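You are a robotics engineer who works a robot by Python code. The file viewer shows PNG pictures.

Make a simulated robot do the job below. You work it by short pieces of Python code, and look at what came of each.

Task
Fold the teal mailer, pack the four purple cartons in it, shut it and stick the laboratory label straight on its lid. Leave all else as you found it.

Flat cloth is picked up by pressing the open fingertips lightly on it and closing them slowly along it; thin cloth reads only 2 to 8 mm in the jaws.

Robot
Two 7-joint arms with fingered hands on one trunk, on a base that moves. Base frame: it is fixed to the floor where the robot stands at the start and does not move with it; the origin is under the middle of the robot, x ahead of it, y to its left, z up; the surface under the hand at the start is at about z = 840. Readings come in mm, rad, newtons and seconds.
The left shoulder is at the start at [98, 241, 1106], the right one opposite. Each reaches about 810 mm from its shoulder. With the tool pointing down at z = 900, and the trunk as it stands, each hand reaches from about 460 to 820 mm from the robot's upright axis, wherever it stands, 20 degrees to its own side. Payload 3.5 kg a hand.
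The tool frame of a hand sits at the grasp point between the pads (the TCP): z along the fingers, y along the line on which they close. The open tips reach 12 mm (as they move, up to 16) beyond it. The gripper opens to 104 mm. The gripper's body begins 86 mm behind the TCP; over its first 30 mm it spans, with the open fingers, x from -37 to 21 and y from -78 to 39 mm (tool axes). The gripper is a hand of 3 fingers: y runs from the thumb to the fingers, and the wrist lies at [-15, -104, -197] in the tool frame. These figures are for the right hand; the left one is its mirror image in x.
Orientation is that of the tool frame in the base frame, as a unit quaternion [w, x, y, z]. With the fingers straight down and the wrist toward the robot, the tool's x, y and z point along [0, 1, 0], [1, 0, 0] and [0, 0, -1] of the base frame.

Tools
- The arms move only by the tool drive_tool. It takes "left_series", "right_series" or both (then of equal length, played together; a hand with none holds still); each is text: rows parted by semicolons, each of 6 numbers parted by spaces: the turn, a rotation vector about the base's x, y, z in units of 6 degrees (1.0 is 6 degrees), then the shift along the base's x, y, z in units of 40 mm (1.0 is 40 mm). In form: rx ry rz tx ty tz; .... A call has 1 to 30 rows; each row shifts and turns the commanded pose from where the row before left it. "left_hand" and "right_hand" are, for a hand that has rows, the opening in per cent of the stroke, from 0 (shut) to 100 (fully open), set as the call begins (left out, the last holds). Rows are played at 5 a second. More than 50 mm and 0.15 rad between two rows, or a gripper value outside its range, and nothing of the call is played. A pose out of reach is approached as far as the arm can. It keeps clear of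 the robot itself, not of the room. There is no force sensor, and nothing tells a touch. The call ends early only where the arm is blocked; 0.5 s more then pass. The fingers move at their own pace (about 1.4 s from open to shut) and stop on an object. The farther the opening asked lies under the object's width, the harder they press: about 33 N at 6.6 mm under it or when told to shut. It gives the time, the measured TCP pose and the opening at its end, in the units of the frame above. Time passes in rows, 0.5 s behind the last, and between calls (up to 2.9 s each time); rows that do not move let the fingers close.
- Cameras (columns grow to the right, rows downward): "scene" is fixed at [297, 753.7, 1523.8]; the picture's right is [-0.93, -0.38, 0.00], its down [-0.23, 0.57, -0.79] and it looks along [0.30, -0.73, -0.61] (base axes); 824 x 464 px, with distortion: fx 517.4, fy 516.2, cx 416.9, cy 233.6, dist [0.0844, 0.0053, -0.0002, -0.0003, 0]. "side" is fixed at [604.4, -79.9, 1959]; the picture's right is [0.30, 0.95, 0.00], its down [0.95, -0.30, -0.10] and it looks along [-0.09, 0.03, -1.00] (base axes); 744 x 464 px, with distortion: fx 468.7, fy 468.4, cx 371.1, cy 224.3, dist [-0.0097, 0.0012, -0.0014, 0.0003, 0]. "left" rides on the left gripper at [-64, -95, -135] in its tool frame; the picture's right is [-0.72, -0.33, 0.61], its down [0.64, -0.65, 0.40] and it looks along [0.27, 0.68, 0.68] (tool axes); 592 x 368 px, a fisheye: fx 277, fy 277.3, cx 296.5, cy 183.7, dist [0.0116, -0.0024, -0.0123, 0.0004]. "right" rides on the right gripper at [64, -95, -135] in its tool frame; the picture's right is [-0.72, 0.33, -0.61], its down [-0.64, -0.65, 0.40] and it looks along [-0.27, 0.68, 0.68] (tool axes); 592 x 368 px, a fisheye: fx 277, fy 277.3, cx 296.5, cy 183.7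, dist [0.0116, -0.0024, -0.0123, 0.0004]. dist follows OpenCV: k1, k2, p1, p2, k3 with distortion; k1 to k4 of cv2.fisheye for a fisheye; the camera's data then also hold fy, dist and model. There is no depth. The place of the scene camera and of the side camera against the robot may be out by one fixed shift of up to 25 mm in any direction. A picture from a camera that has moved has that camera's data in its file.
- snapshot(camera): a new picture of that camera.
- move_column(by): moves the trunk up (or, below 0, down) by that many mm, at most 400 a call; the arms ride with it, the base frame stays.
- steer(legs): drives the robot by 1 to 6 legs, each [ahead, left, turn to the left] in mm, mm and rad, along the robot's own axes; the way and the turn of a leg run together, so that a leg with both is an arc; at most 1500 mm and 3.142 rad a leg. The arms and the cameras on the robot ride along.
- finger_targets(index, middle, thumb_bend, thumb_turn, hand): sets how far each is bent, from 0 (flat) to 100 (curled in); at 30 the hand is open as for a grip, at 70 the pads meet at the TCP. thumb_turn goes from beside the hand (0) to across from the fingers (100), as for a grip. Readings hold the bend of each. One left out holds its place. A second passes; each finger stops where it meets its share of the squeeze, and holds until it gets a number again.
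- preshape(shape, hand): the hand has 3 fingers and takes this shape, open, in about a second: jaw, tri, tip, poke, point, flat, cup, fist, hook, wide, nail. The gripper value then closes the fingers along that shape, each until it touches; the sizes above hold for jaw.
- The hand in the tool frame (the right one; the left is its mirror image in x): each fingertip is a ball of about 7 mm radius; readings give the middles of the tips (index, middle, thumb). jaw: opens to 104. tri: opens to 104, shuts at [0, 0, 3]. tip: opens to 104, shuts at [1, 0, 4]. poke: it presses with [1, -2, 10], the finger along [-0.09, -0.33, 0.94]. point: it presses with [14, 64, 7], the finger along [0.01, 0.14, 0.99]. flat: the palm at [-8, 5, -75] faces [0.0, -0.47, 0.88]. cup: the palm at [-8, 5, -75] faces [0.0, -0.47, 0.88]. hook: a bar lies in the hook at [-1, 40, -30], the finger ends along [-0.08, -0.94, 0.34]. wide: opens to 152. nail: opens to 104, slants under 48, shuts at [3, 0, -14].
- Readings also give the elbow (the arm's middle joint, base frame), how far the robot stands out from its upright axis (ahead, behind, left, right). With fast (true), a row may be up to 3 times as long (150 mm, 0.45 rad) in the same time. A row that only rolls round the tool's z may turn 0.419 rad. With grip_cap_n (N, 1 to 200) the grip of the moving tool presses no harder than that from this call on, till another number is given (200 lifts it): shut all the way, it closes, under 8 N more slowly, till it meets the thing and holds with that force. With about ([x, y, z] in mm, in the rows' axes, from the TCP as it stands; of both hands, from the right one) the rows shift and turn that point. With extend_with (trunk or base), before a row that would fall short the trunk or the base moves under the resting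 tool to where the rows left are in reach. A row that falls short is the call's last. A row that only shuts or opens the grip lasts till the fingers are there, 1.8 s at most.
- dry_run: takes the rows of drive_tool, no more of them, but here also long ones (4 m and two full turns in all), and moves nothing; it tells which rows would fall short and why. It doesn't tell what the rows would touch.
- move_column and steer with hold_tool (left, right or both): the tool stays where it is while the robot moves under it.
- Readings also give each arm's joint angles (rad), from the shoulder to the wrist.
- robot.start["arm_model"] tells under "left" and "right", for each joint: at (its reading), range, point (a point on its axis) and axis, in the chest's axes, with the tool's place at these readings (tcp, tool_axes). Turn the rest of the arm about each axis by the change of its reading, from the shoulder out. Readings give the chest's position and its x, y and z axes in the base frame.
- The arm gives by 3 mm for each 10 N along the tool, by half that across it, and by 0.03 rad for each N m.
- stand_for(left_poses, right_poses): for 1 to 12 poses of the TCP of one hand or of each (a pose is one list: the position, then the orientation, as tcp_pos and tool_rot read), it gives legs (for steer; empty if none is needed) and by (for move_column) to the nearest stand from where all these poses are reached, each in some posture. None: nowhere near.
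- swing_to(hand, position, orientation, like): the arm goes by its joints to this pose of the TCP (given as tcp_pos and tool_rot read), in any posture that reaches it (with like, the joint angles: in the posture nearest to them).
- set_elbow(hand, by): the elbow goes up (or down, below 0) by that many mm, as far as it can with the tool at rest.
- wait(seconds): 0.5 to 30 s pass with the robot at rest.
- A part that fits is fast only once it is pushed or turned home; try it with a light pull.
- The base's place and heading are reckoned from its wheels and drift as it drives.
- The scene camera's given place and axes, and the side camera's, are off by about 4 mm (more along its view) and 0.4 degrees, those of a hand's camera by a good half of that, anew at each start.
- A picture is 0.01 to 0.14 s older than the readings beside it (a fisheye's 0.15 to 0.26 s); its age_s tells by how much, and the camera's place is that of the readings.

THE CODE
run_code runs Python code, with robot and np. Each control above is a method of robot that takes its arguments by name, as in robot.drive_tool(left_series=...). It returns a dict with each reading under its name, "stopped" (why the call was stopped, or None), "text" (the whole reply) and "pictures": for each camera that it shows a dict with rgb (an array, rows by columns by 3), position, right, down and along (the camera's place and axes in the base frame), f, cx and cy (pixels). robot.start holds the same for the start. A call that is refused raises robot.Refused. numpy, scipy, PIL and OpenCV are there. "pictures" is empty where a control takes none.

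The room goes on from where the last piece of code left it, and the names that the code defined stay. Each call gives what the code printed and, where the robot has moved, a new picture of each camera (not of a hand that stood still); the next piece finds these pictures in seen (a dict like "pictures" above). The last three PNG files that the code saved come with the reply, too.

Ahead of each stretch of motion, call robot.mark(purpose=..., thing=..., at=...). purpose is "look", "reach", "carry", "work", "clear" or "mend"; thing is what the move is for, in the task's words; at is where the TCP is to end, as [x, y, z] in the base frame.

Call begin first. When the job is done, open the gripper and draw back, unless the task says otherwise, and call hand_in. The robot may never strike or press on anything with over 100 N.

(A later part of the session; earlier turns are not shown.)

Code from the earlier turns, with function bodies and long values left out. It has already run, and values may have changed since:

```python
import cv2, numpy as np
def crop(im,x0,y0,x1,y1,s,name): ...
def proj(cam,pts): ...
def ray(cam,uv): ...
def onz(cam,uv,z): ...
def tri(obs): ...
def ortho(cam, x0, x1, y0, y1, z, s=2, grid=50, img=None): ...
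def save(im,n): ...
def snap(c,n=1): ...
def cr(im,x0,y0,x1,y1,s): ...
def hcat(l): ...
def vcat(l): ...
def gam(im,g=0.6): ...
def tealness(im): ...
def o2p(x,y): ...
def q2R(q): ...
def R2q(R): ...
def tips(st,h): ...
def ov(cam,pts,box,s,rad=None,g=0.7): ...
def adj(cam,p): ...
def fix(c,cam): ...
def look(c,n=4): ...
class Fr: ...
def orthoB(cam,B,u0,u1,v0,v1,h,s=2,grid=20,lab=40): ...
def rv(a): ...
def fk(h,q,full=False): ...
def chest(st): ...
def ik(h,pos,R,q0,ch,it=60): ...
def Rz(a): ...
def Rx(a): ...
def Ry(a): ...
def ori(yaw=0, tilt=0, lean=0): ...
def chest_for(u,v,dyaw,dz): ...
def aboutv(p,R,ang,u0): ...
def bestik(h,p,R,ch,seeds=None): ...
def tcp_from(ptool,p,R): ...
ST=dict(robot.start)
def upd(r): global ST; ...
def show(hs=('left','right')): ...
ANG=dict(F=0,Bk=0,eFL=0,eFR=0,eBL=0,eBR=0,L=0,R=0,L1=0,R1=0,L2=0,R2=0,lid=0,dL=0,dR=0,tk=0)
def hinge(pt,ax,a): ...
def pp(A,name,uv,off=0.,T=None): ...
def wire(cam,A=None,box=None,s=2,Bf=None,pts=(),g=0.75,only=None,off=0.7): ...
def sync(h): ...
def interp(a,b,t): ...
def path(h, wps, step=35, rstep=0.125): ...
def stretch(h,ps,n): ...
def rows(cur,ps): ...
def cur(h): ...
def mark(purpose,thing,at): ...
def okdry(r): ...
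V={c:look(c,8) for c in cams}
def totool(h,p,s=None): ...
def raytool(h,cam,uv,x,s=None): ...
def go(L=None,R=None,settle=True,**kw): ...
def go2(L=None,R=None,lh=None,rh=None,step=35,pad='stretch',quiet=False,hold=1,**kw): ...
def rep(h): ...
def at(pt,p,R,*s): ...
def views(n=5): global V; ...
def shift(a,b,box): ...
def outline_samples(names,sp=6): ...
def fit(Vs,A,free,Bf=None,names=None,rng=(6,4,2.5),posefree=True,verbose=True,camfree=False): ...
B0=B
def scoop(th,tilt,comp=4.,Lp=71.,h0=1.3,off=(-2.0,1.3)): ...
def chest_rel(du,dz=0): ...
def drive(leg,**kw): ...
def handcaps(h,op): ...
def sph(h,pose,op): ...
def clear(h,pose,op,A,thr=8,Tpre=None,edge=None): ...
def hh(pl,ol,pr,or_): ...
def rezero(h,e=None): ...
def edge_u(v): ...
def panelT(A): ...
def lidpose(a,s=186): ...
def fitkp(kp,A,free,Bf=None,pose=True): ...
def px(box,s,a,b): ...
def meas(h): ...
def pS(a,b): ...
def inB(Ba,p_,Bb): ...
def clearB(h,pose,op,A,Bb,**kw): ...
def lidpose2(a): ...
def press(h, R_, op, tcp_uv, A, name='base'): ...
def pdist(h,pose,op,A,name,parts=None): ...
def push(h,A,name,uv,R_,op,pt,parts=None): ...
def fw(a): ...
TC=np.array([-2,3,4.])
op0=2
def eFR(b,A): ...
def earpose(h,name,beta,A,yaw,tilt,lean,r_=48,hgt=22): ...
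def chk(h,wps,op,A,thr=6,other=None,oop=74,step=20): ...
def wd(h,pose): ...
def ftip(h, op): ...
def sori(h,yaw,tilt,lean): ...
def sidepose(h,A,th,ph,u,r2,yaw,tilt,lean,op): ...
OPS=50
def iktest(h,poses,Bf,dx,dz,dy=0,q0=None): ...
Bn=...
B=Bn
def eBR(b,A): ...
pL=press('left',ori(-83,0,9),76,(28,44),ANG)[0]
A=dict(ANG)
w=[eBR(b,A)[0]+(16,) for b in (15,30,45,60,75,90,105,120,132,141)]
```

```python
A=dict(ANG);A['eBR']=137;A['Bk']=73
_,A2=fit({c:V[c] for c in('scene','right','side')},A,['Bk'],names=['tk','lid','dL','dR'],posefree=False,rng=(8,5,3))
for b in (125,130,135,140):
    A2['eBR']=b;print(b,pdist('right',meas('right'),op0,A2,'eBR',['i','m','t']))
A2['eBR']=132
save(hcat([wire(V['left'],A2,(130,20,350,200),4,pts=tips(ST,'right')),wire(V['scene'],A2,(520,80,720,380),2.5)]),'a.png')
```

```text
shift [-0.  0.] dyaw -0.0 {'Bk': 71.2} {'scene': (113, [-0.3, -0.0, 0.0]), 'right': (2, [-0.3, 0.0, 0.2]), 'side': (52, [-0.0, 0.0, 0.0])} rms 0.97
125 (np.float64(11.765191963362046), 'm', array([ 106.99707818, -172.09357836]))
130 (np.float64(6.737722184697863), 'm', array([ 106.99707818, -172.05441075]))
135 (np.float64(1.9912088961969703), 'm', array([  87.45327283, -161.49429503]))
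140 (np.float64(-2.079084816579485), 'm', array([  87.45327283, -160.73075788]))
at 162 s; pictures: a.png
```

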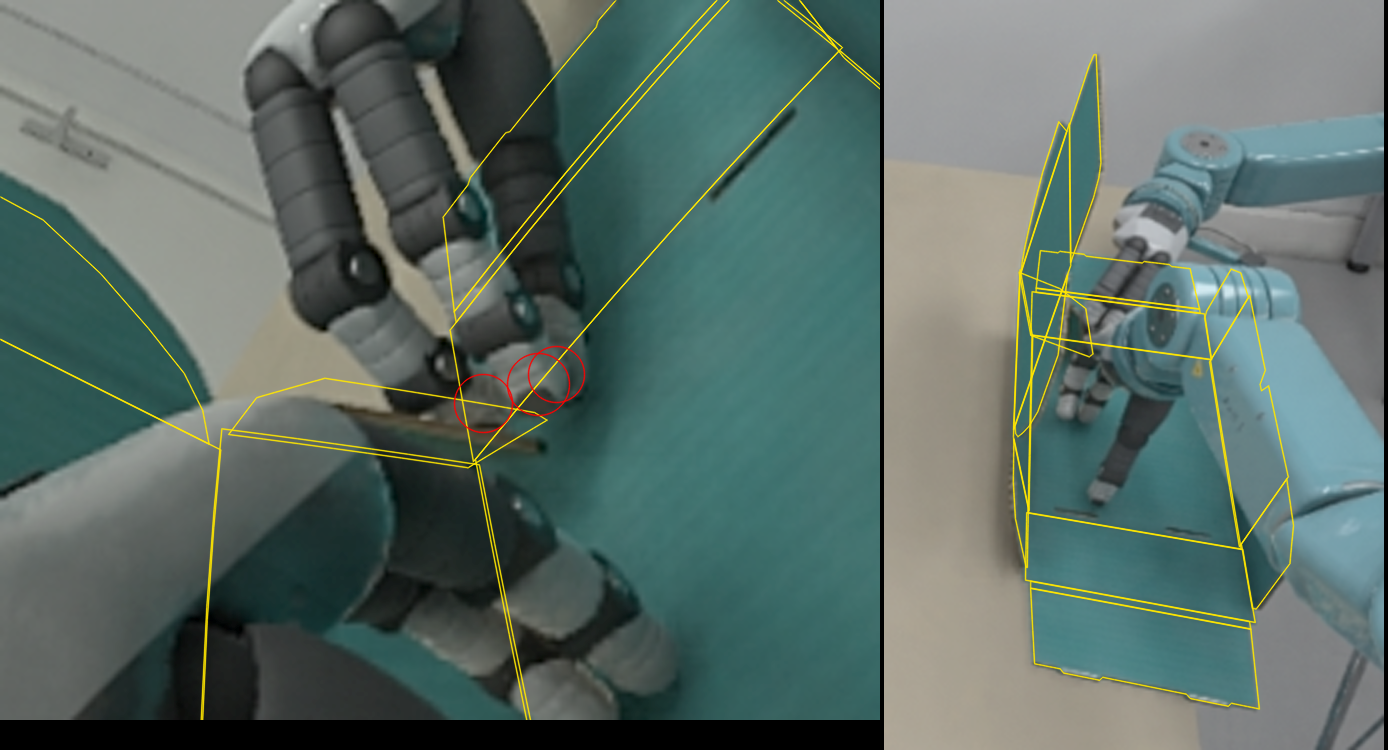

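```python
A=dict(ANG);A.update(eBR=82)
def eFR(b,A): return earpose('right','eFR',b,A,np.interp(b,[0,60,100,140],[75,82,90,98]),46,np.interp(b,[0,70,110,140],[-10,-6,6,14]),np.interp(b,[0,80,140],[50,44,48]))
p0=eFR(0,A)[0]
w=[eBR(b,A)[0]+(20,) for b in (118,95)]+[(np.array([15,-165,26.]),ori(82,46,-2),25),(np.array([-25,-210,30.]),ori(80,46,-5)),(np.array([-85,-215,30.]),ori(77,46,-8)),(np.array([-113,-192,26.]),p0[1],25),(p0[0]+[-8,0,0],p0[1],20)]
chk('right',w,2,A,7,cur('left'))
for b in (0,30,60,90,120,137):
    p,c,A_=eFR(b,A);print(b,p[0].round(),c,clear('right',p,op0,A_,5),hh(cur('left'),76,p,op0))
r=go(R=w+[eFR(b,A)[0] for b in (0,30,60,90,120,137)],dry=True)
if 'short' not in r['text']:
    mark('reach','right front ear of the teal mailer',w[-1][0])
    go(R=w);views(3)
    _,A2=fit({c:V[c] for c in('scene','side')},A,['Bk'],names=['tk','lid','dL','dR'],posefree=False,rng=(8,5,3))
    save(vcat([wire(V['right'],A2,None,2),wire(V['left'],A2,(100,0,450,200),3,pts=tips(ST,'right'))]),'a.png')
```

```text
chk 18 {'base': (('t', 3.3, 'in'), [24.0, -100.0, 22.0]), 'eBR': (('m', -8.8, 'out'), [21.0, -133.0, 23.0]), 'table': (('t', 5.6), [24.0, -100.0, 22.0]), 'R': (('t', 3.4, 'in'), [19.0, -111.0, 22.0]), 'eFR': (('m', 2.1, 'out'), [-99.0, -203.0, 28.0])}
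0 [-101. -169.   22.] ('m', 48, 42) {'eFR': ('m', 0.0, 'out')} ('i', 'm', 174.9)
30 [ -76. -172.   22.] ('m', 44, 47) {'eFR': ('m', 0.0, 'out'), 'R': ('t', 3.4, 'in')} ('m', 'm', 164.4)
60 [ -50. -162.   22.] ('m', 40, 52) {'eFR': ('m', -0.0, 'out'), 'R': ('t', 3.3, 'in')} ('m', 'm', 140.9)
90 [ -33. -138.   23.] ('m', 36, 59) {'eFR': ('m', 0.0, 'out'), 'R': ('t', 3.5, 'in')} ('m', 'm', 109.9)
120 [ -29. -109.   23.] ('i', 18, 42) {'base': ('t', 3.9, 'in'), 'eFR': ('i', 0.0, 'out'), 'R': ('t', 4.5, 'in')} ('m', 'm', 81.1)
137 [-33. -95.  23.] ('i', 20, 45) {'base': ('t', 4.2, 'in'), 'eFR': ('i', -0.0, 'out')} ('m', 'm', 70.4)
dry 22 rows: every row is in reach
right fingertips at the last pose, as now bent (base frame): [[211.0, -241.0, 867.0], [228.0, -238.0, 863.0], [219.0, -254.0, 854.0]]
right err [ 0.4  0.  -1.5] [-0.2 -0.1 -0.1] fkerr [ 0.1  0.1 -1.2] ft [[7.3, 9.1, 5.3], [-11.4, 8.5, 4.1], [0.5, -10.6, 3.7]]
right tcp [-108.6 -168.7   20.8] open 1.6 tips [[-113.4, -156.9, 22.3], [-96.0, -162.9, 26.0], [-108.6, -173.6, 10.7]] q [-0.482, 0.796, 0.026, 2.005, 2.269, -0.997, -1.983]
shift [ 0. -0.] dyaw -0.0 {'Bk': 77.8} {'scene': (78, [6.8, 0.0, 0.0]), 'side': (42, [8.3, 0.0, -0.0])} rms 4.87
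at 165 s; pictures: scene, right, side, a.png
```

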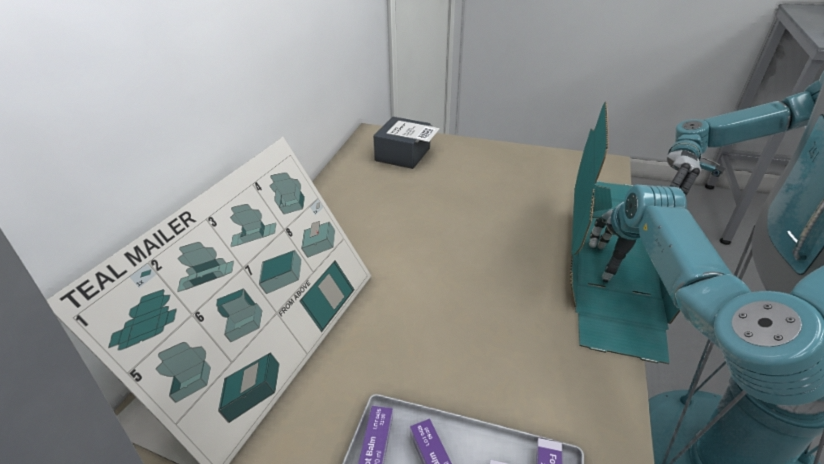

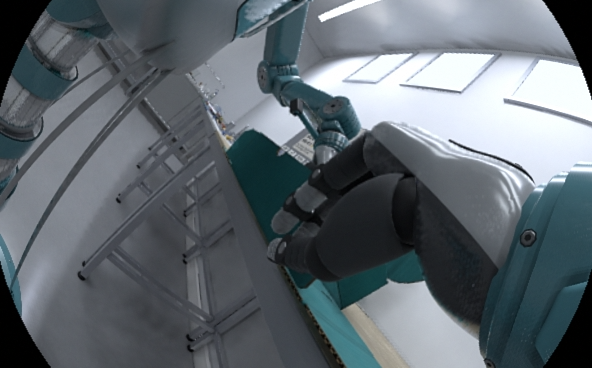

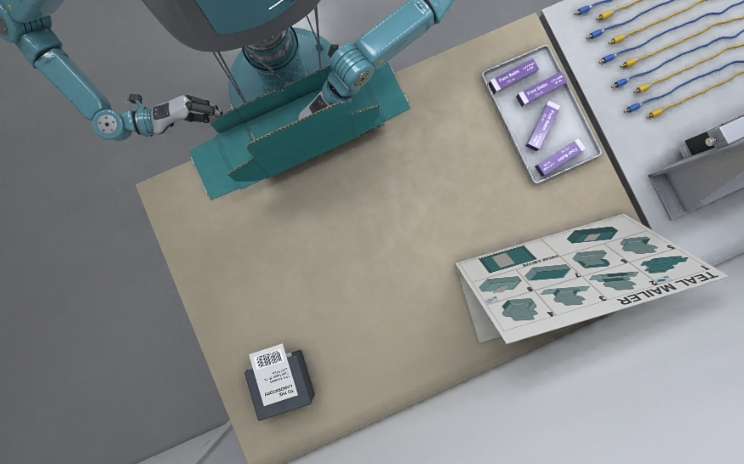

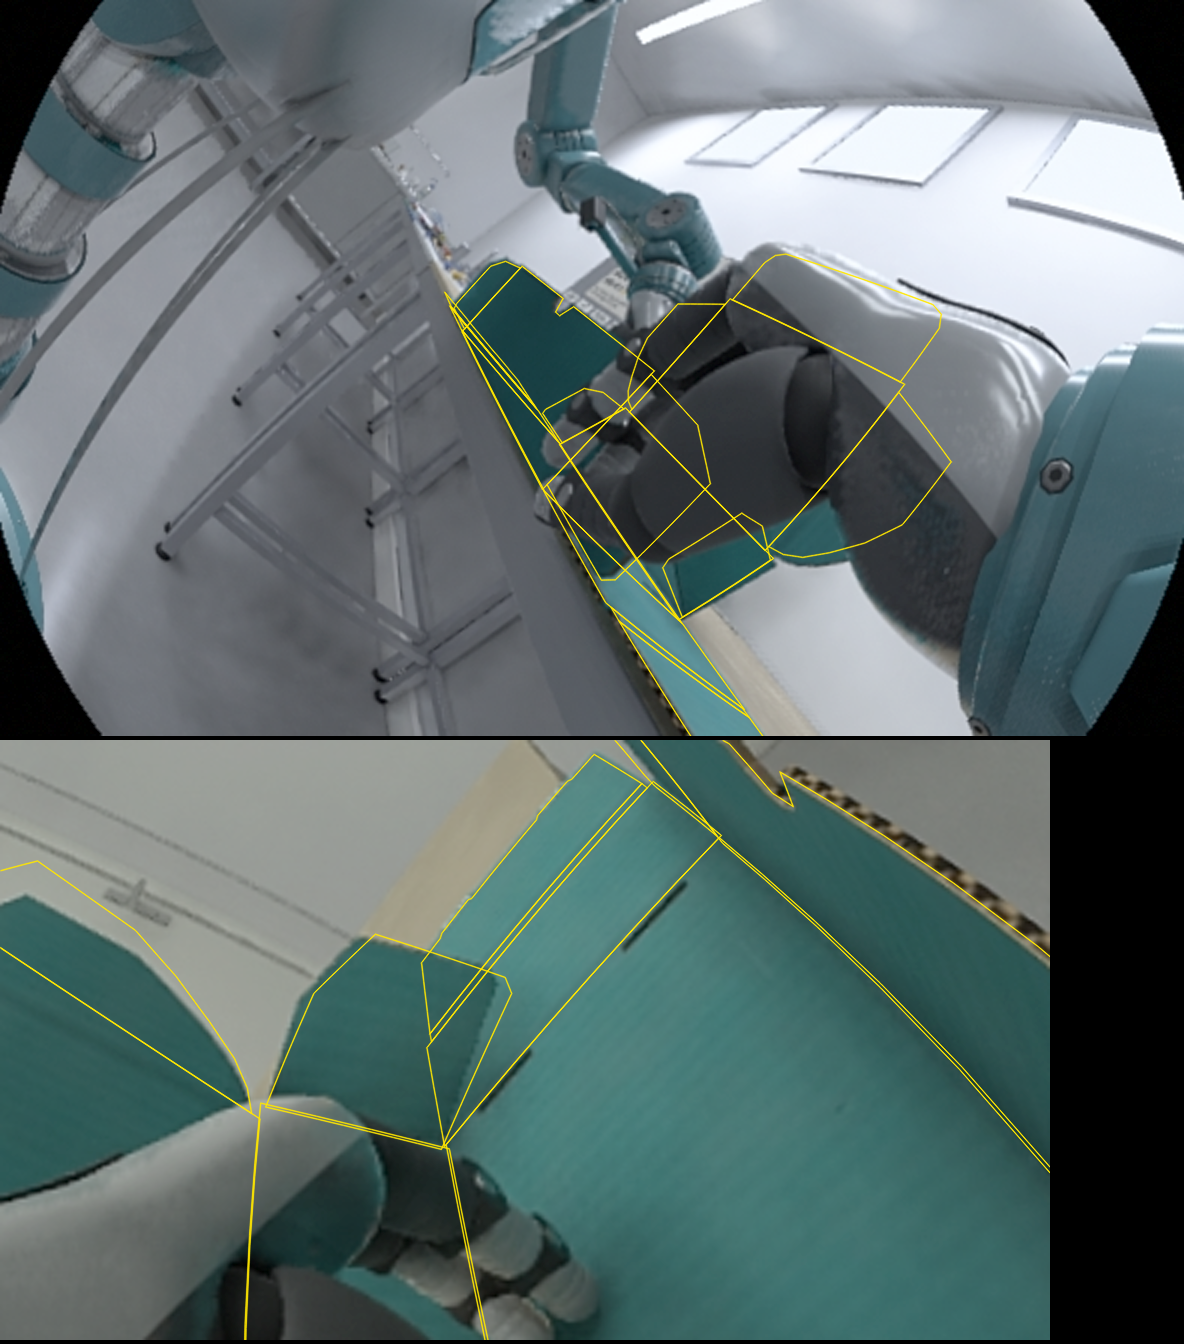

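```python
ANG.update(Bk=71.2,eBR=82)
A=dict(ANG);A.update(F=80)
w=[eFR(b,A)[0]+(16,) for b in (0,15,30,45,60,75,90,105,120,132,140)]
w=[(p[0]+[0,0,.7],)+p[1:] for p in w]
mark('work','right front ear of the teal mailer: fold it in',w[-1][0])
go(R=w)
upd(robot.wait(seconds=7))
views(3)
A['eFR']=137;A['F']=74
save(vcat([wire(V['right'],A,None,2),wire(V['left'],A,(100,0,450,200),3,pts=tips(ST,'right'))]),'a.png')
```

```text
right err [1.1 1.7 0.8] [ 0.  -0.1  0.2] fkerr [ 0.4 -0.1  0.2] ft [[5.1, 7.9, 3.9], [-11.4, 8.5, 4.1], [0.5, -10.6, 3.7]]
right tcp [-33.2 -90.8  24.6] open 2.8 tips [[-38.6, -83.2, 28.7], [-22.8, -80.3, 25.0], [-35.5, -95.8, 14.8]] q [0.38, 0.649, -0.553, 1.545, 2.162, -1.335, -1.415]
at 175 s; pictures: scene, right, side, a.png
```

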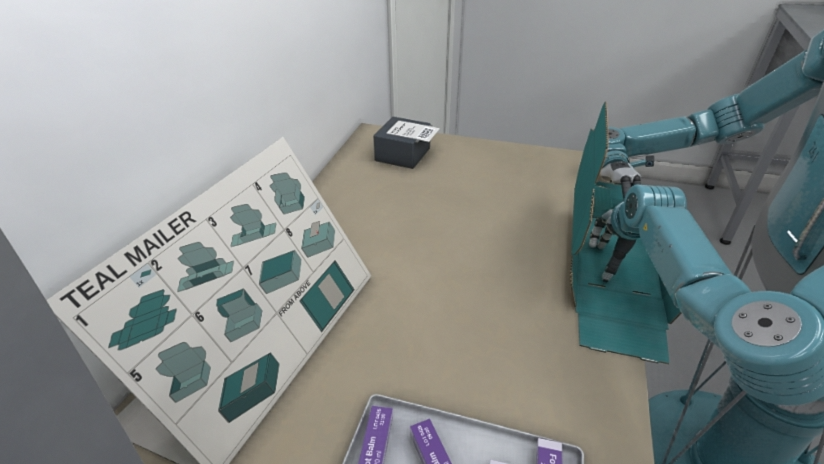

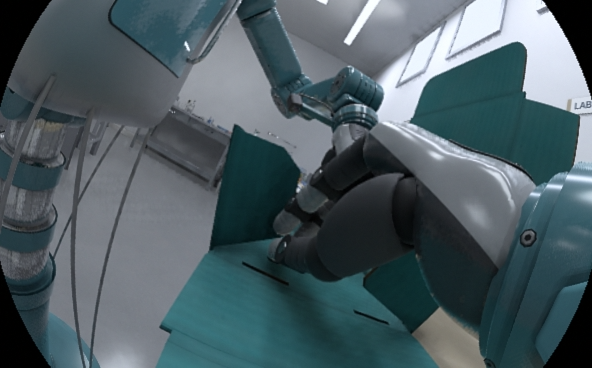

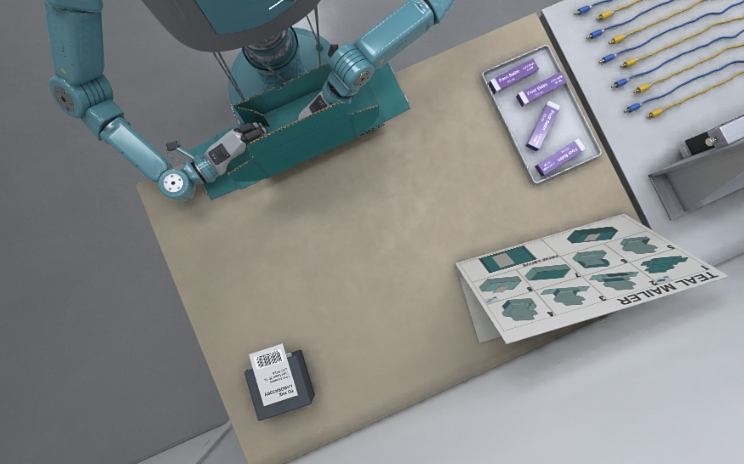

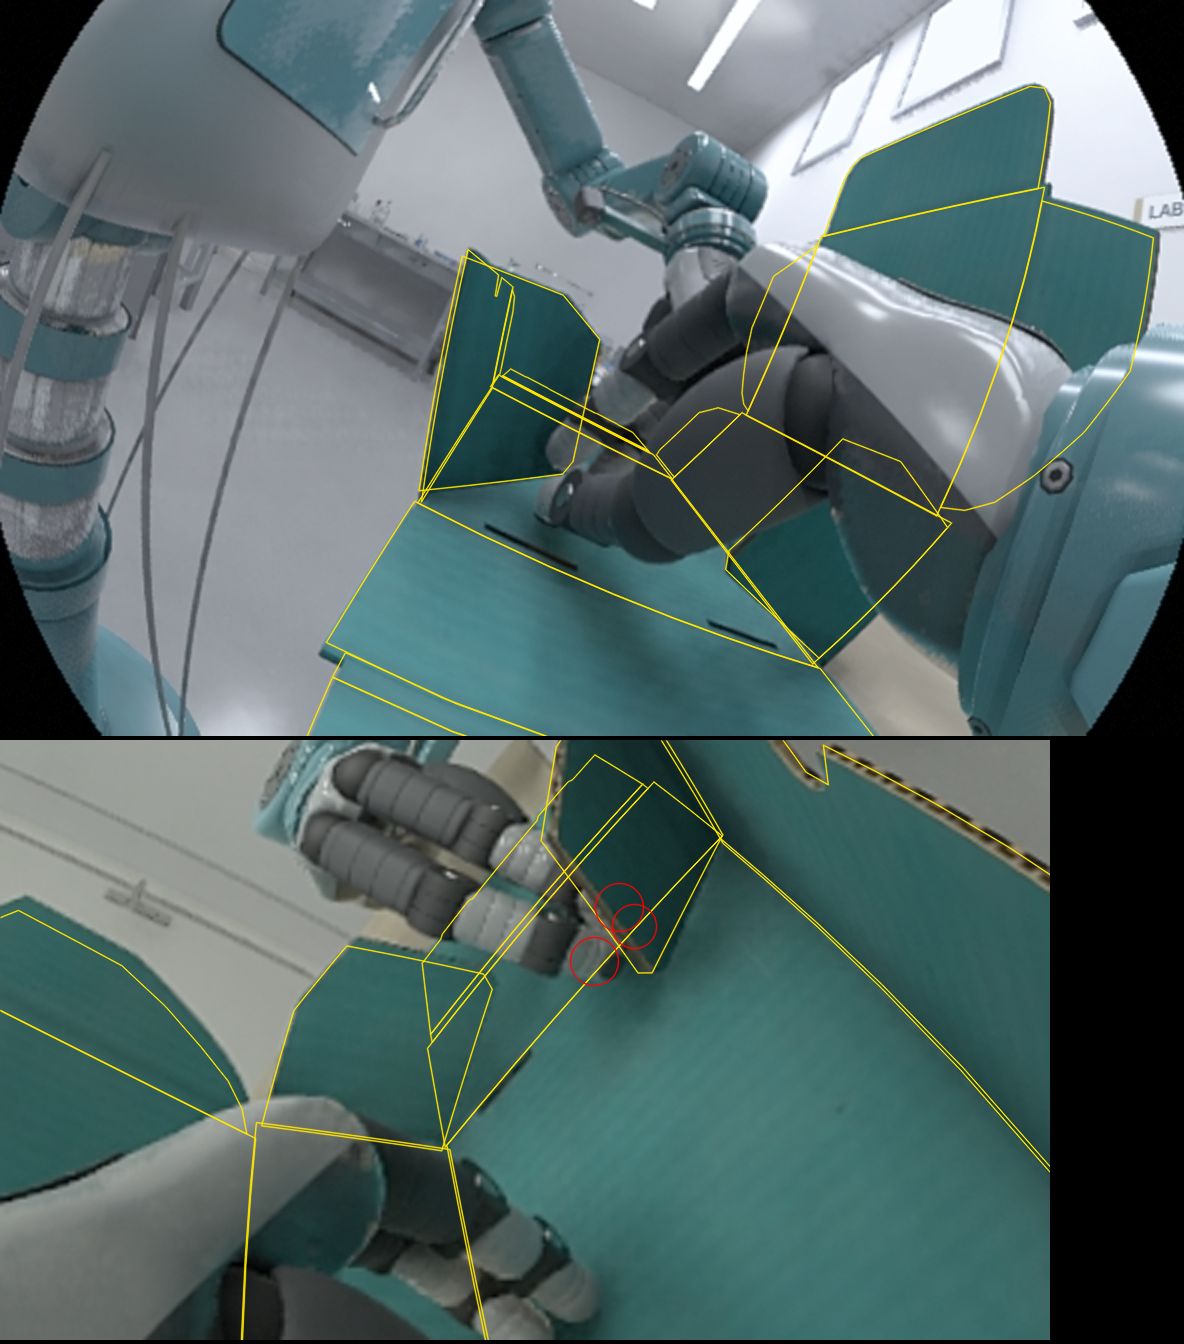

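```python
ANG.update(F=75,eFR=82)
A=dict(ANG)
def wallpose(h,name,a,A,vv,yaw,tilt,lean,hg=27,op=2):
    A_=dict(A);A_[name]=a;su=1 if name=='Bk' else -1
    if name=='Bk': A_['lid']=min(A['lid'],98-a)
    R_=sori(h,yaw,tilt,lean);pose,c=push(h,A_,name,(su*(72.5+hg),vv),R_,op,TC*[1 if h=='right' else -1,1,1],['i','m','t'])
    return pose,(c[0],int(abs(c[1][0])-72.5),int(c[1][1])),A_
for yl in[(88,46,14),(85,46,18),(80,46,20)]:
  for a in(71,83,95):
    p,c,A_=wallpose('right','Bk',a,A,-90,*yl);print(yl,a,p[0].round(),c,wd('right',p),clear('right',p,2,A_,10))
for a in(75,85,93):
    p,c,A_=wallpose('right','F',a,A,-92,70,46,-12,hg=32);print(a,p[0].round(),c,wd('right',p),clear('right',p,2,A_,10))
A_=dict(A);A_.update(Bk=95,lid=3);print(clear('left',meas('left'),77,A_,15))
```

```text
(88, 46, 14) 71 [104. -95.  20.] ('i', 72, -99) 540 {'Bk': ('i', 0.0, 'out'), 'lid': ('i', 0.0, 'out'), 'eBR': ('i', 5.2, 'in'), 'dR': ('i', 0.7, 'out'), 'table': ('t', 3.5)}
(88, 46, 14) 83 [ 90. -95.  28.] ('i', 32, -86) 523 {'Bk': ('i', 0.0, 'out'), 'lid': ('i', -0.0, 'out'), 'eBR': ('t', 3.6, 'out'), 'dR': ('i', 1.5, 'out')}
(88, 46, 14) 95 [ 83. -95.  31.] ('t', 20, -99) 516 {'Bk': ('t', -0.0, 'out'), 'lid': ('i', 8.6, 'out'), 'eBR': ('t', 2.3, 'in'), 'dR': ('i', 9.7, 'out')}
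(85, 46, 18) 71 [101. -95.  21.] ('i', 73, -99) 532 {'Bk': ('i', -0.0, 'out'), 'lid': ('i', -0.0, 'out'), 'eBR': ('i', 5.4, 'in'), 'dR': ('i', 0.9, 'out'), 'table': ('t', 4.7)}
(85, 46, 18) 83 [ 89. -95.  28.] ('i', 32, -86) 518 {'Bk': ('i', 0.0, 'out'), 'lid': ('i', 2.3, 'out'), 'eBR': ('t', 1.6, 'out'), 'dR': ('i', 3.8, 'out')}
(85, 46, 18) 95 [ 84. -95.  31.] ('t', 20, -99) 512 {'Bk': ('t', -0.0, 'out'), 'eBR': ('t', 2.0, 'in')}
(80, 46, 20) 71 [100. -95.  21.] ('i', 73, -100) 518 {'Bk': ('i', -0.0, 'out'), 'lid': ('i', -0.0, 'out'), 'eBR': ('i', 4.8, 'in'), 'dR': ('i', 0.3, 'out'), 'table': ('t', 5.1)}
(80, 46, 20) 83 [ 90. -95.  28.] ('t', 26, -117) 506 {'Bk': ('t', 0.0, 'out'), 'lid': ('i', 4.3, 'out'), 'eBR': ('t', 0.4, 'out'), 'dR': ('i', 5.3, 'out')}
(80, 46, 20) 95 [ 85. -95.  32.] ('t', 25, -111) 499 {'Bk': ('t', -0.0, 'out'), 'eBR': ('t', 0.7, 'out')}
75 [-108.  -96.   27.] ('m', 64, -86) 321 {'F': ('m', 0.0, 'out')}
85 [-98. -96.  32.] ('m', 58, -85) 320 {'F': ('m', 0.0, 'out')}
93 [-92. -96.  35.] ('m', 38, -91) 321 {'F': ('m', 0.0, 'out')}
{'base': ('t', 1.1, 'in'), 'Bk': ('m', 15.0, 'in'), 'lid': ('wr', 4.0, 'in'), 'tk': ('wr', 12.1, 'in'), 'dL': ('wr', -0.1, 'in'), 'table': ('t', 3.4)}
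at 175 s; pictures: none, as the robot has not moved
```

```python
A=dict(ANG)
RB=ori(85,46,18)
pb=[wallpose('right','Bk',a,A,-88,85,46,18)[0] for a in(71,83,91)]
w1=[eFR(b,A)[0]+(20,) for b in (118,95)]+[(np.array([-28,-162,27.]),ori(88,46,8),25)]
w2=[(np.array([50,-172,26.]),ori(86,46,14)),(np.array([108,-160,25.]),RB),(np.array([116,-125,25.]),RB,25),(np.array([110,-96,25.]),RB,20)]
chk('right',w1+w2,2,A,7,cur('left'))
w3=[(pb[1][0],RB,10),(pb[2][0],RB,6)];print(pb[2][0])
r=go(R=w1+w2+w3,dry=True)
if 'short' not in r['text']:
    mark('mend','back wall of the teal mailer: push it upright again',w3[-1][0])
    go(R=w1+w2+w3);views(3)
    A.update(Bk=90,lid=8)
    save(vcat([hcat([wire(V['scene'],A,(520,80,720,380),2),wire(V['side'],A,(160,30,430,230),3)]),wire(V['left'],A,(0,0,450,200),3,pts=tips(ST,'right'))]),'a.png')
```

```text
chk 17 {'base': (('t', 3.9, 'in'), [-30.0, -110.0, 23.0]), 'eFR': (('t', -9.0, 'out'), [-30.0, -110.0, 23.0]), 'table': (('t', 5.9), [-32.0, -132.0, 23.0]), 'R': (('t', 3.6, 'in'), [-32.0, -132.0, 23.0])}
[ 85.35660265 -92.79338962  30.47408683]
dry 19 rows: every row is in reach
right fingertips at the last pose, as now bent (base frame): [[332.0, -221.0, 876.0], [348.0, -221.0, 870.0], [334.0, -235.0, 862.0]]
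right err [ 1.8 -0.5  0.6] [-0.1  0.   0. ] fkerr [ 1.3 -0.4  0.6] ft [[5.3, 8.1, 3.5], [-11.1, 7.3, 3.0], [0.2, -9.1, 2.2]]
right tcp [ 87.2 -93.2  31.1] open 1.8 tips [[83.9, -84.8, 36.0], [99.3, -87.1, 30.7], [84.1, -97.7, 23.5]] q [0.621, 0.499, -0.546, 1.176, 2.143, -1.292, -1.349]
at 180 s; pictures: scene, right, left, side, a.png
```

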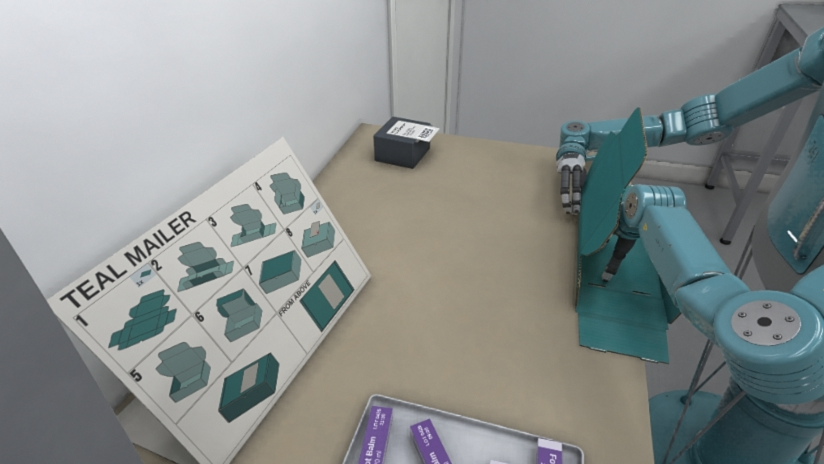

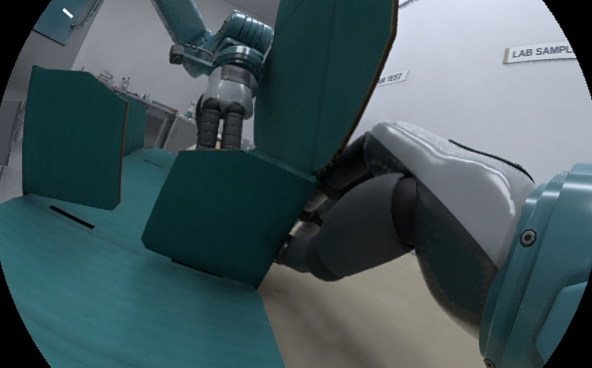

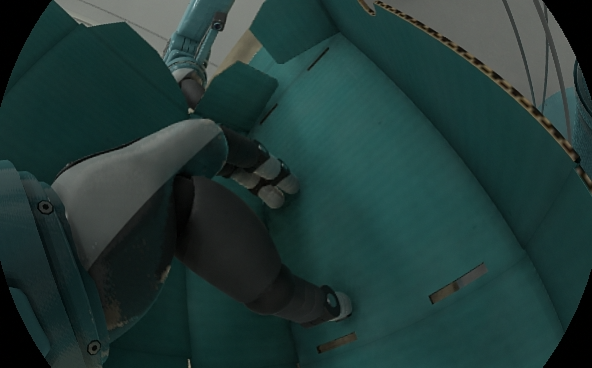

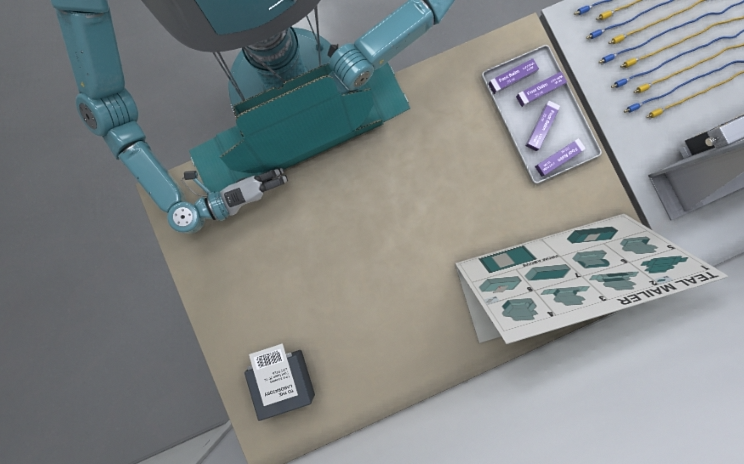

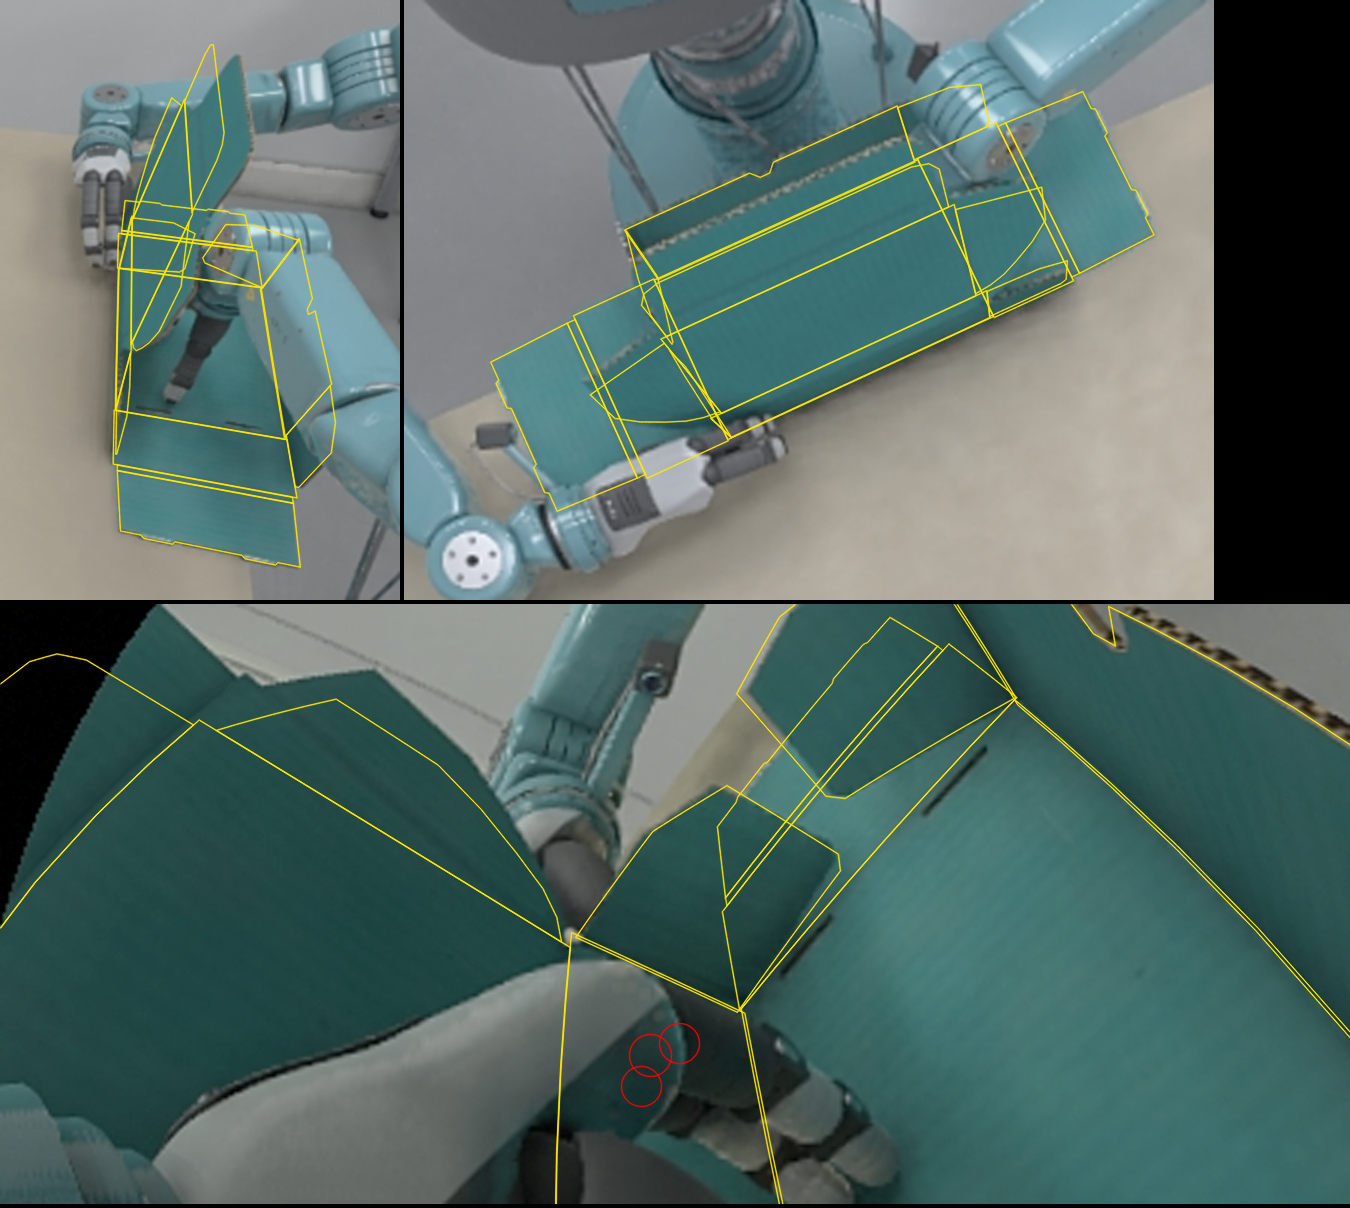

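```python
A=dict(ANG);A.update(Bk=81,lid=16)
RF=ori(70,46,-12)
pf=[wallpose('right','F',a,A,-92,70,46,-12,hg=32)[0] for a in(75,83,90)]
w1=[(np.array([104,-104,29.]),RB,14),(np.array([110,-160,27.]),RB,28),(np.array([50,-174,27.]),ori(82,46,10)),(np.array([-60,-174,28.]),ori(74,46,-6)),(np.array([-112,-155,29.]),RF),(np.array([-118,-104,30.]),RF,26)]
chk('right',w1,2,A,7,cur('left'))
w3=[(pf[1][0],RF,10),(pf[2][0],RF,6)];print(pf[2][0])
r=go(R=w1+w3,dry=True)
if 'short' not in r['text']:
    mark('mend','front wall of the teal mailer: push it upright again',w3[-1][0])
    go(R=w1+w3);views(3)
    A.update(F=89)
    _,A2=fit({c:V[c] for c in('scene','side')},A,['lid'],names=['tk','lid','dL','dR'],posefree=False,rng=(8,5,3))
    save(vcat([hcat([wire(V['scene'],A2,(520,80,720,380),2),wire(V['side'],A2,(160,30,430,230),3)]),wire(V['left'],A2,(0,0,450,200),3,pts=tips(ST,'right'))]),'a.png')
```

```text
chk 20 {'Bk': (('i', 4.2, 'out'), [95.0, -98.0, 30.0]), 'lid': (('i', 5.7, 'out'), [95.0, -98.0, 30.0]), 'eBR': (('t', 5.9, 'out'), [95.0, -98.0, 30.0]), 'dR': (('i', 6.0, 'out'), [95.0, -98.0, 30.0])}
[-93.56686908 -95.94890502  34.19122879]
dry 19 rows: every row is in reach
right fingertips at the last pose, as now bent (base frame): [[155.0, -248.0, 876.0], [171.0, -252.0, 880.0], [160.0, -262.0, 866.0]]
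right err [-0.   1.5  0.1] [-0. -0. -0.] fkerr [-0.1  2.3  0.3] ft [[5.3, 8.1, 3.5], [-10.8, 7.7, 3.9], [0.2, -9.1, 2.2]]
right tcp [-93.6 -94.5  34.3] open 1.0 tips [[-96.3, -84.8, 36.5], [-81.4, -90.2, 39.3], [-93.8, -99.4, 26.4]] q [-0.405, 0.744, -0.175, 2.182, 2.051, -0.693, -1.834]
shift [0. 0.] dyaw -0.0 {'lid': 18.6} {'scene': (57, [0.1, 0.0, -0.0]), 'side': (41, [9.5, 0.0, -0.0])} rms 4.67
at 184 s; pictures: scene, right, left, side, a.png
```

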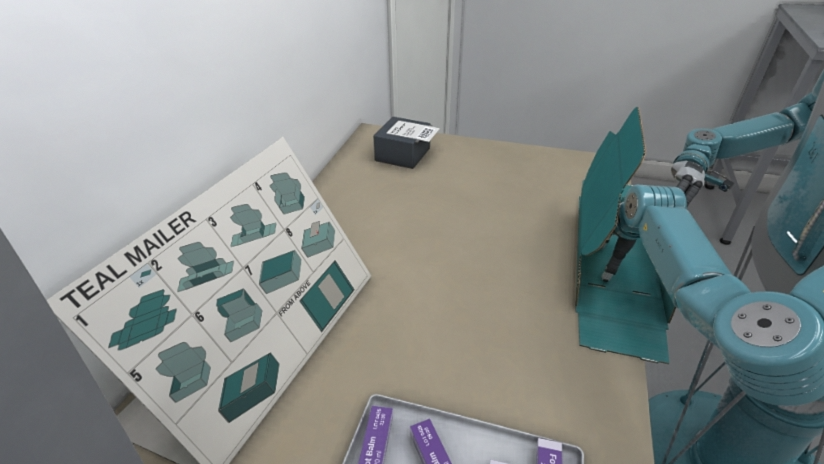

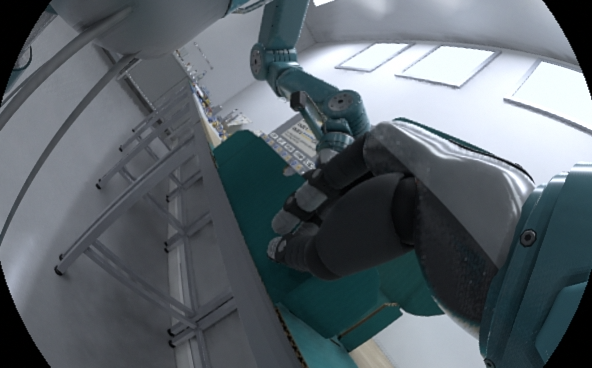

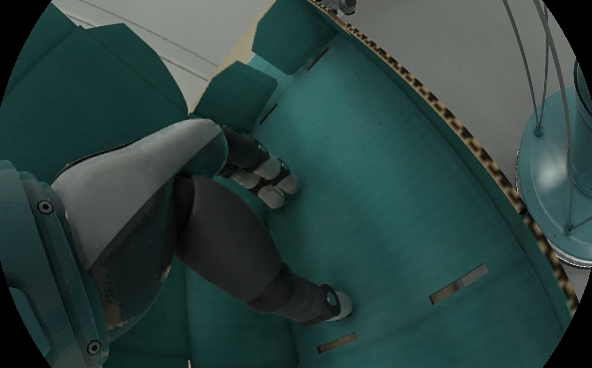

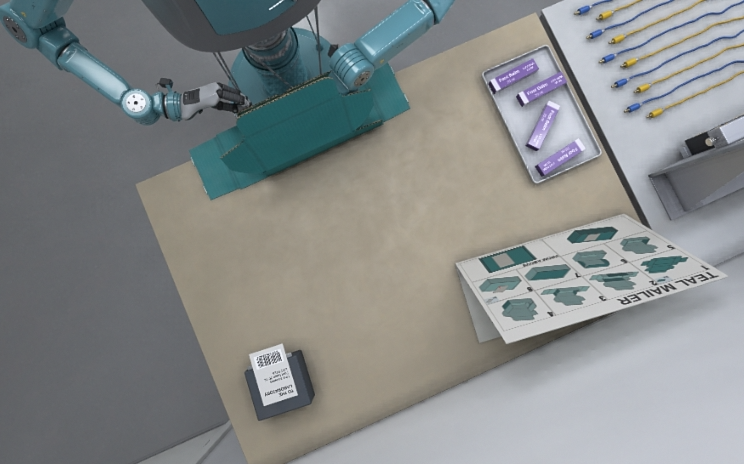

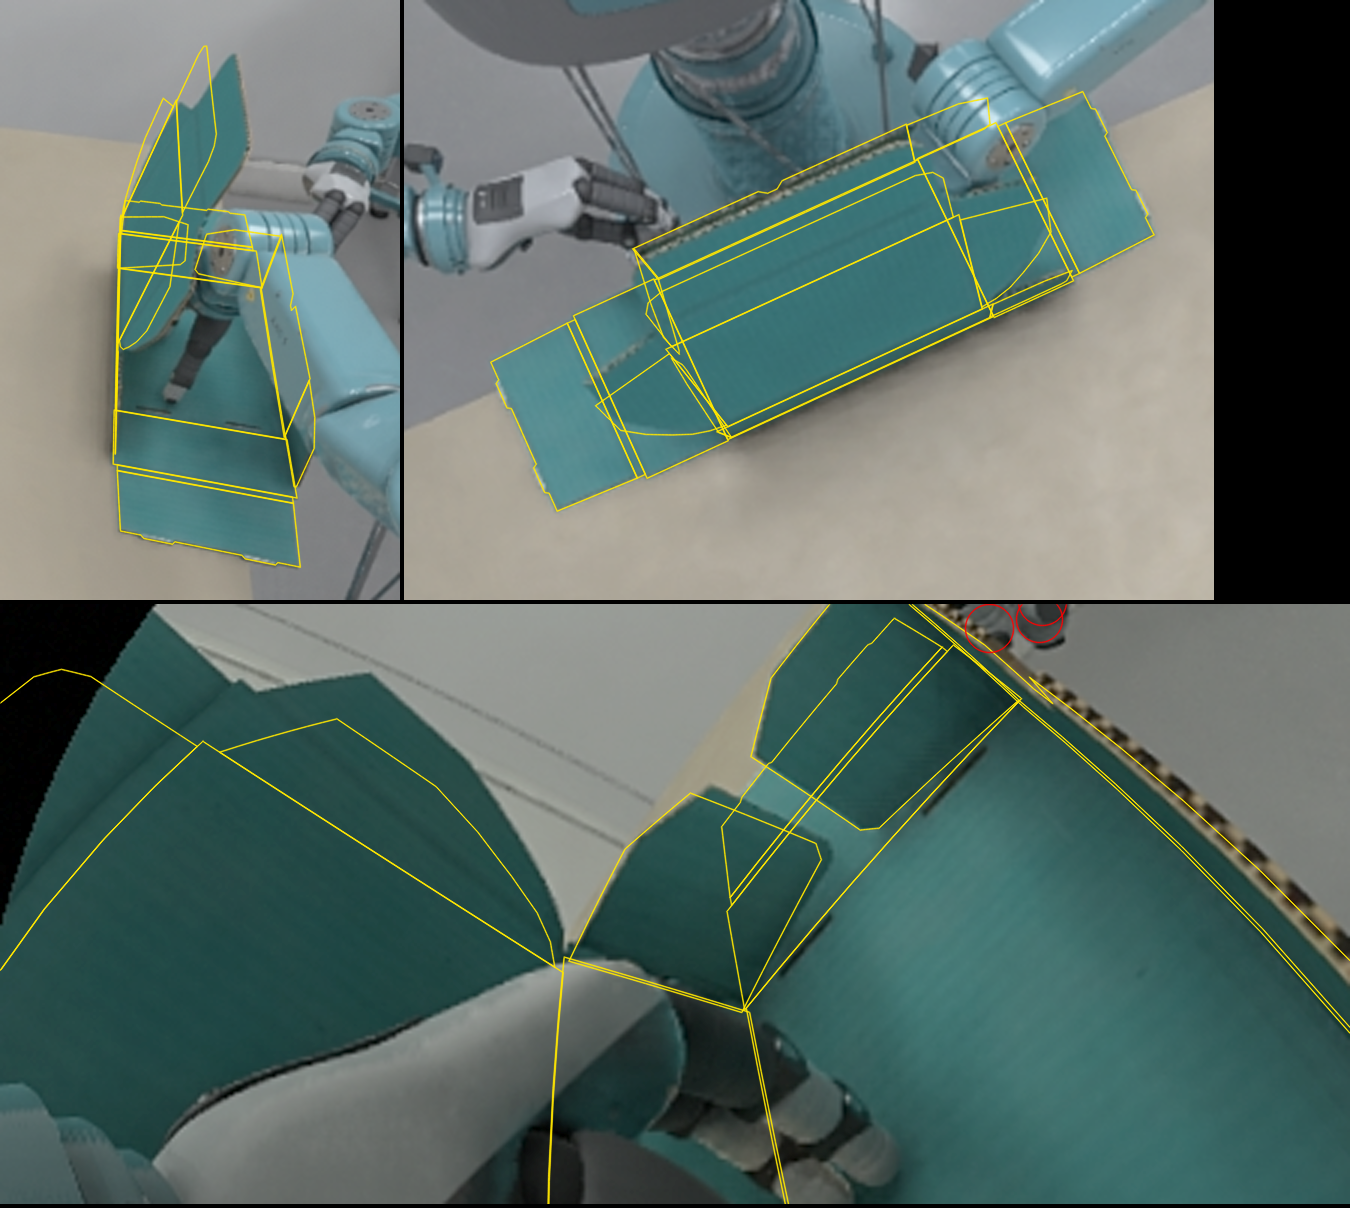

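```python
A=dict(ANG);A.update(F=89,Bk=85,lid=21)
_,A2=fit({c:V[c] for c in('scene','side','left')},A,['Bk','lid'],names=['tk','lid','dL','dR','eBR'],posefree=False,rng=(5,3,2))
ANG.update(F=84,Bk=A2['Bk'],lid=A2['lid'])
print(pp(ANG,'dR',(210,-167.5)),pp(ANG,'dR',(188,-156)))
SK=[(0,0,-54,33,80,0,-66),(10,2,-54,33,80,4,-66),(25,8,-50,32,80,14,-62),(45,14,-42,32,82,28,-52),(65,20,-32,33,86,38,-42),(80,26,-24,34,88,40,-34),(91,36,-17,36,90,36,-27),(92,55,-12,39,90,28,-22),(92,75,-8,42,90,20,-18),(92,95,-5,45,90,12,-14),(91,118,-4,48,90,5,-12)]
A=dict(ANG);A.update(Bk=81,lid=18.5);plan=[]
EDGE=edge_u(-240)
for k in SK:
    A['eBR']=A['eFR']=max(82,k[0])
    p,c_,A_=sidepose('right',A,*k,OPS);plan.append(p);print(k[:2],p[0].round(),c_,'thumb',(p[0]+p[1]@[0,-OPS/2-8,2.5]).round(),clear('right',p,OPS,A_,6),hh(meas('left'),77,p,OPS))
p0=plan[0]
w0=[(np.array([-110,-115,33.]),RF,20),(np.array([-112,-195,18.]),ori(74,26,-36)),(np.array([-100,-252,-22.]),ori(79,5,-61)),(p0[0]+[-24,0,-5],p0[1],25),(p0[0]+[0,0,-4],p0[1],14)]
chk('right',w0,lambda t:min(50,2+t*90),ANG,7)
go(R=w0+plan[1:],dry=True)
```

```text
shift [0. 0.] dyaw -0.0 {'Bk': 80.9, 'lid': 26.0} {'scene': (100, [0.0, 0.0, -0.0]), 'side': (2, [0.0, 0.0, -0.0]), 'left': (10, [0.0, 0.1, -1.8])} rms 0.93
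[  64.41426526 -167.5         135.74744557] [  70.79855168 -156.          114.69415873]
(0, 0) [ -64. -260.  -29.] ('m', -73, 11) thumb [ -67. -292.  -30.] {'R1': ('m', 4.4, 'out'), 'R2': ('m', -0.0, 'out'), 'table': ('m', 1.6)} ('i', 'm', 210.8)
(10, 2) [ -62. -265.  -11.] ('m', -75, 18) thumb [ -63. -298.  -13.] {'R2': ('m', -0.0, 'out'), 'table': ('m', 1.6)} ('i', 'm', 216.9)
(25, 8) [ -53. -267.   18.] ('m', -72, 33) thumb [ -49. -300.   13.] {'R2': ('m', 0.0, 'out')} ('m', 'm', 217.8)
(45, 14) [ -38. -247.   59.] ('m', -74, 63) thumb [ -28. -276.   49.] {'R2': ('m', 0.0, 'out')} ('m', 'm', 201.9)
(65, 20) [ -24. -193.   91.] ('m', -38, 53) thumb [ -11. -219.   74.] {'R2': ('m', 0.0, 'out')} ('m', 'm', 157.3)
(80, 26) [ -17. -157.   98.] ('i', -31, 29) thumb [  -5. -181.   79.] {'R2': ('i', -0.0, 'out')} ('m', 'm', 127.1)
(91, 36) [ -12. -129.   99.] ('i', -25, 32) thumb [  -2. -155.   80.] {'R2': ('i', -0.0, 'out')} ('m', 'm', 101.1)
(92, 55) [ -10. -115.   98.] ('i', -20, 37) thumb [  -3. -143.   81.] {'R2': ('i', -0.0, 'out')} ('m', 'm', 83.5)
(92, 75) [  -8. -104.   91.] ('i', -16, 41) thumb [  -4. -134.   78.] {'R2': ('i', -0.0, 'out')} ('palm', 'm', 65.2)
(92, 95) [ -7. -96.  79.] ('i', -13, 45) thumb [  -4. -128.   70.] {'R': ('t', 2.4, 'out'), 'R1': ('t', 3.3, 'out'), 'R2': ('i', 0.0, 'out')} ('palm', 'm', 51.8)
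(91, 118) [ -7. -96.  62.] ('i', -12, 48) thumb [  -5. -128.   57.] {'eFR': ('t', 5.5, 'out'), 'R': ('t', 1.6, 'out'), 'R1': ('t', 4.9, 'out'), 'R2': ('i', 0.0, 'out')} ('palm', 'm', 41.9)
chk 15 {'F': (('m', 2.4, 'out'), [-102.0, -105.0, 34.0]), 'R1': (('m', 6.3, 'out'), [-64.0, -260.0, -33.0]), 'R2': (('m', 3.8, 'out'), [-64.0, -260.0, -33.0]), 'table': (('m', 1.6), [-64.0, -260.0, -33.0])}
dry 36 rows: every row is in reach
right fingertips at the last pose, as now bent (base frame): [[239.0, -238.0, 898.0], [256.0, -236.0, 902.0], [248.0, -254.0, 899.0]]
at 184 s; pictures: scene, side
```

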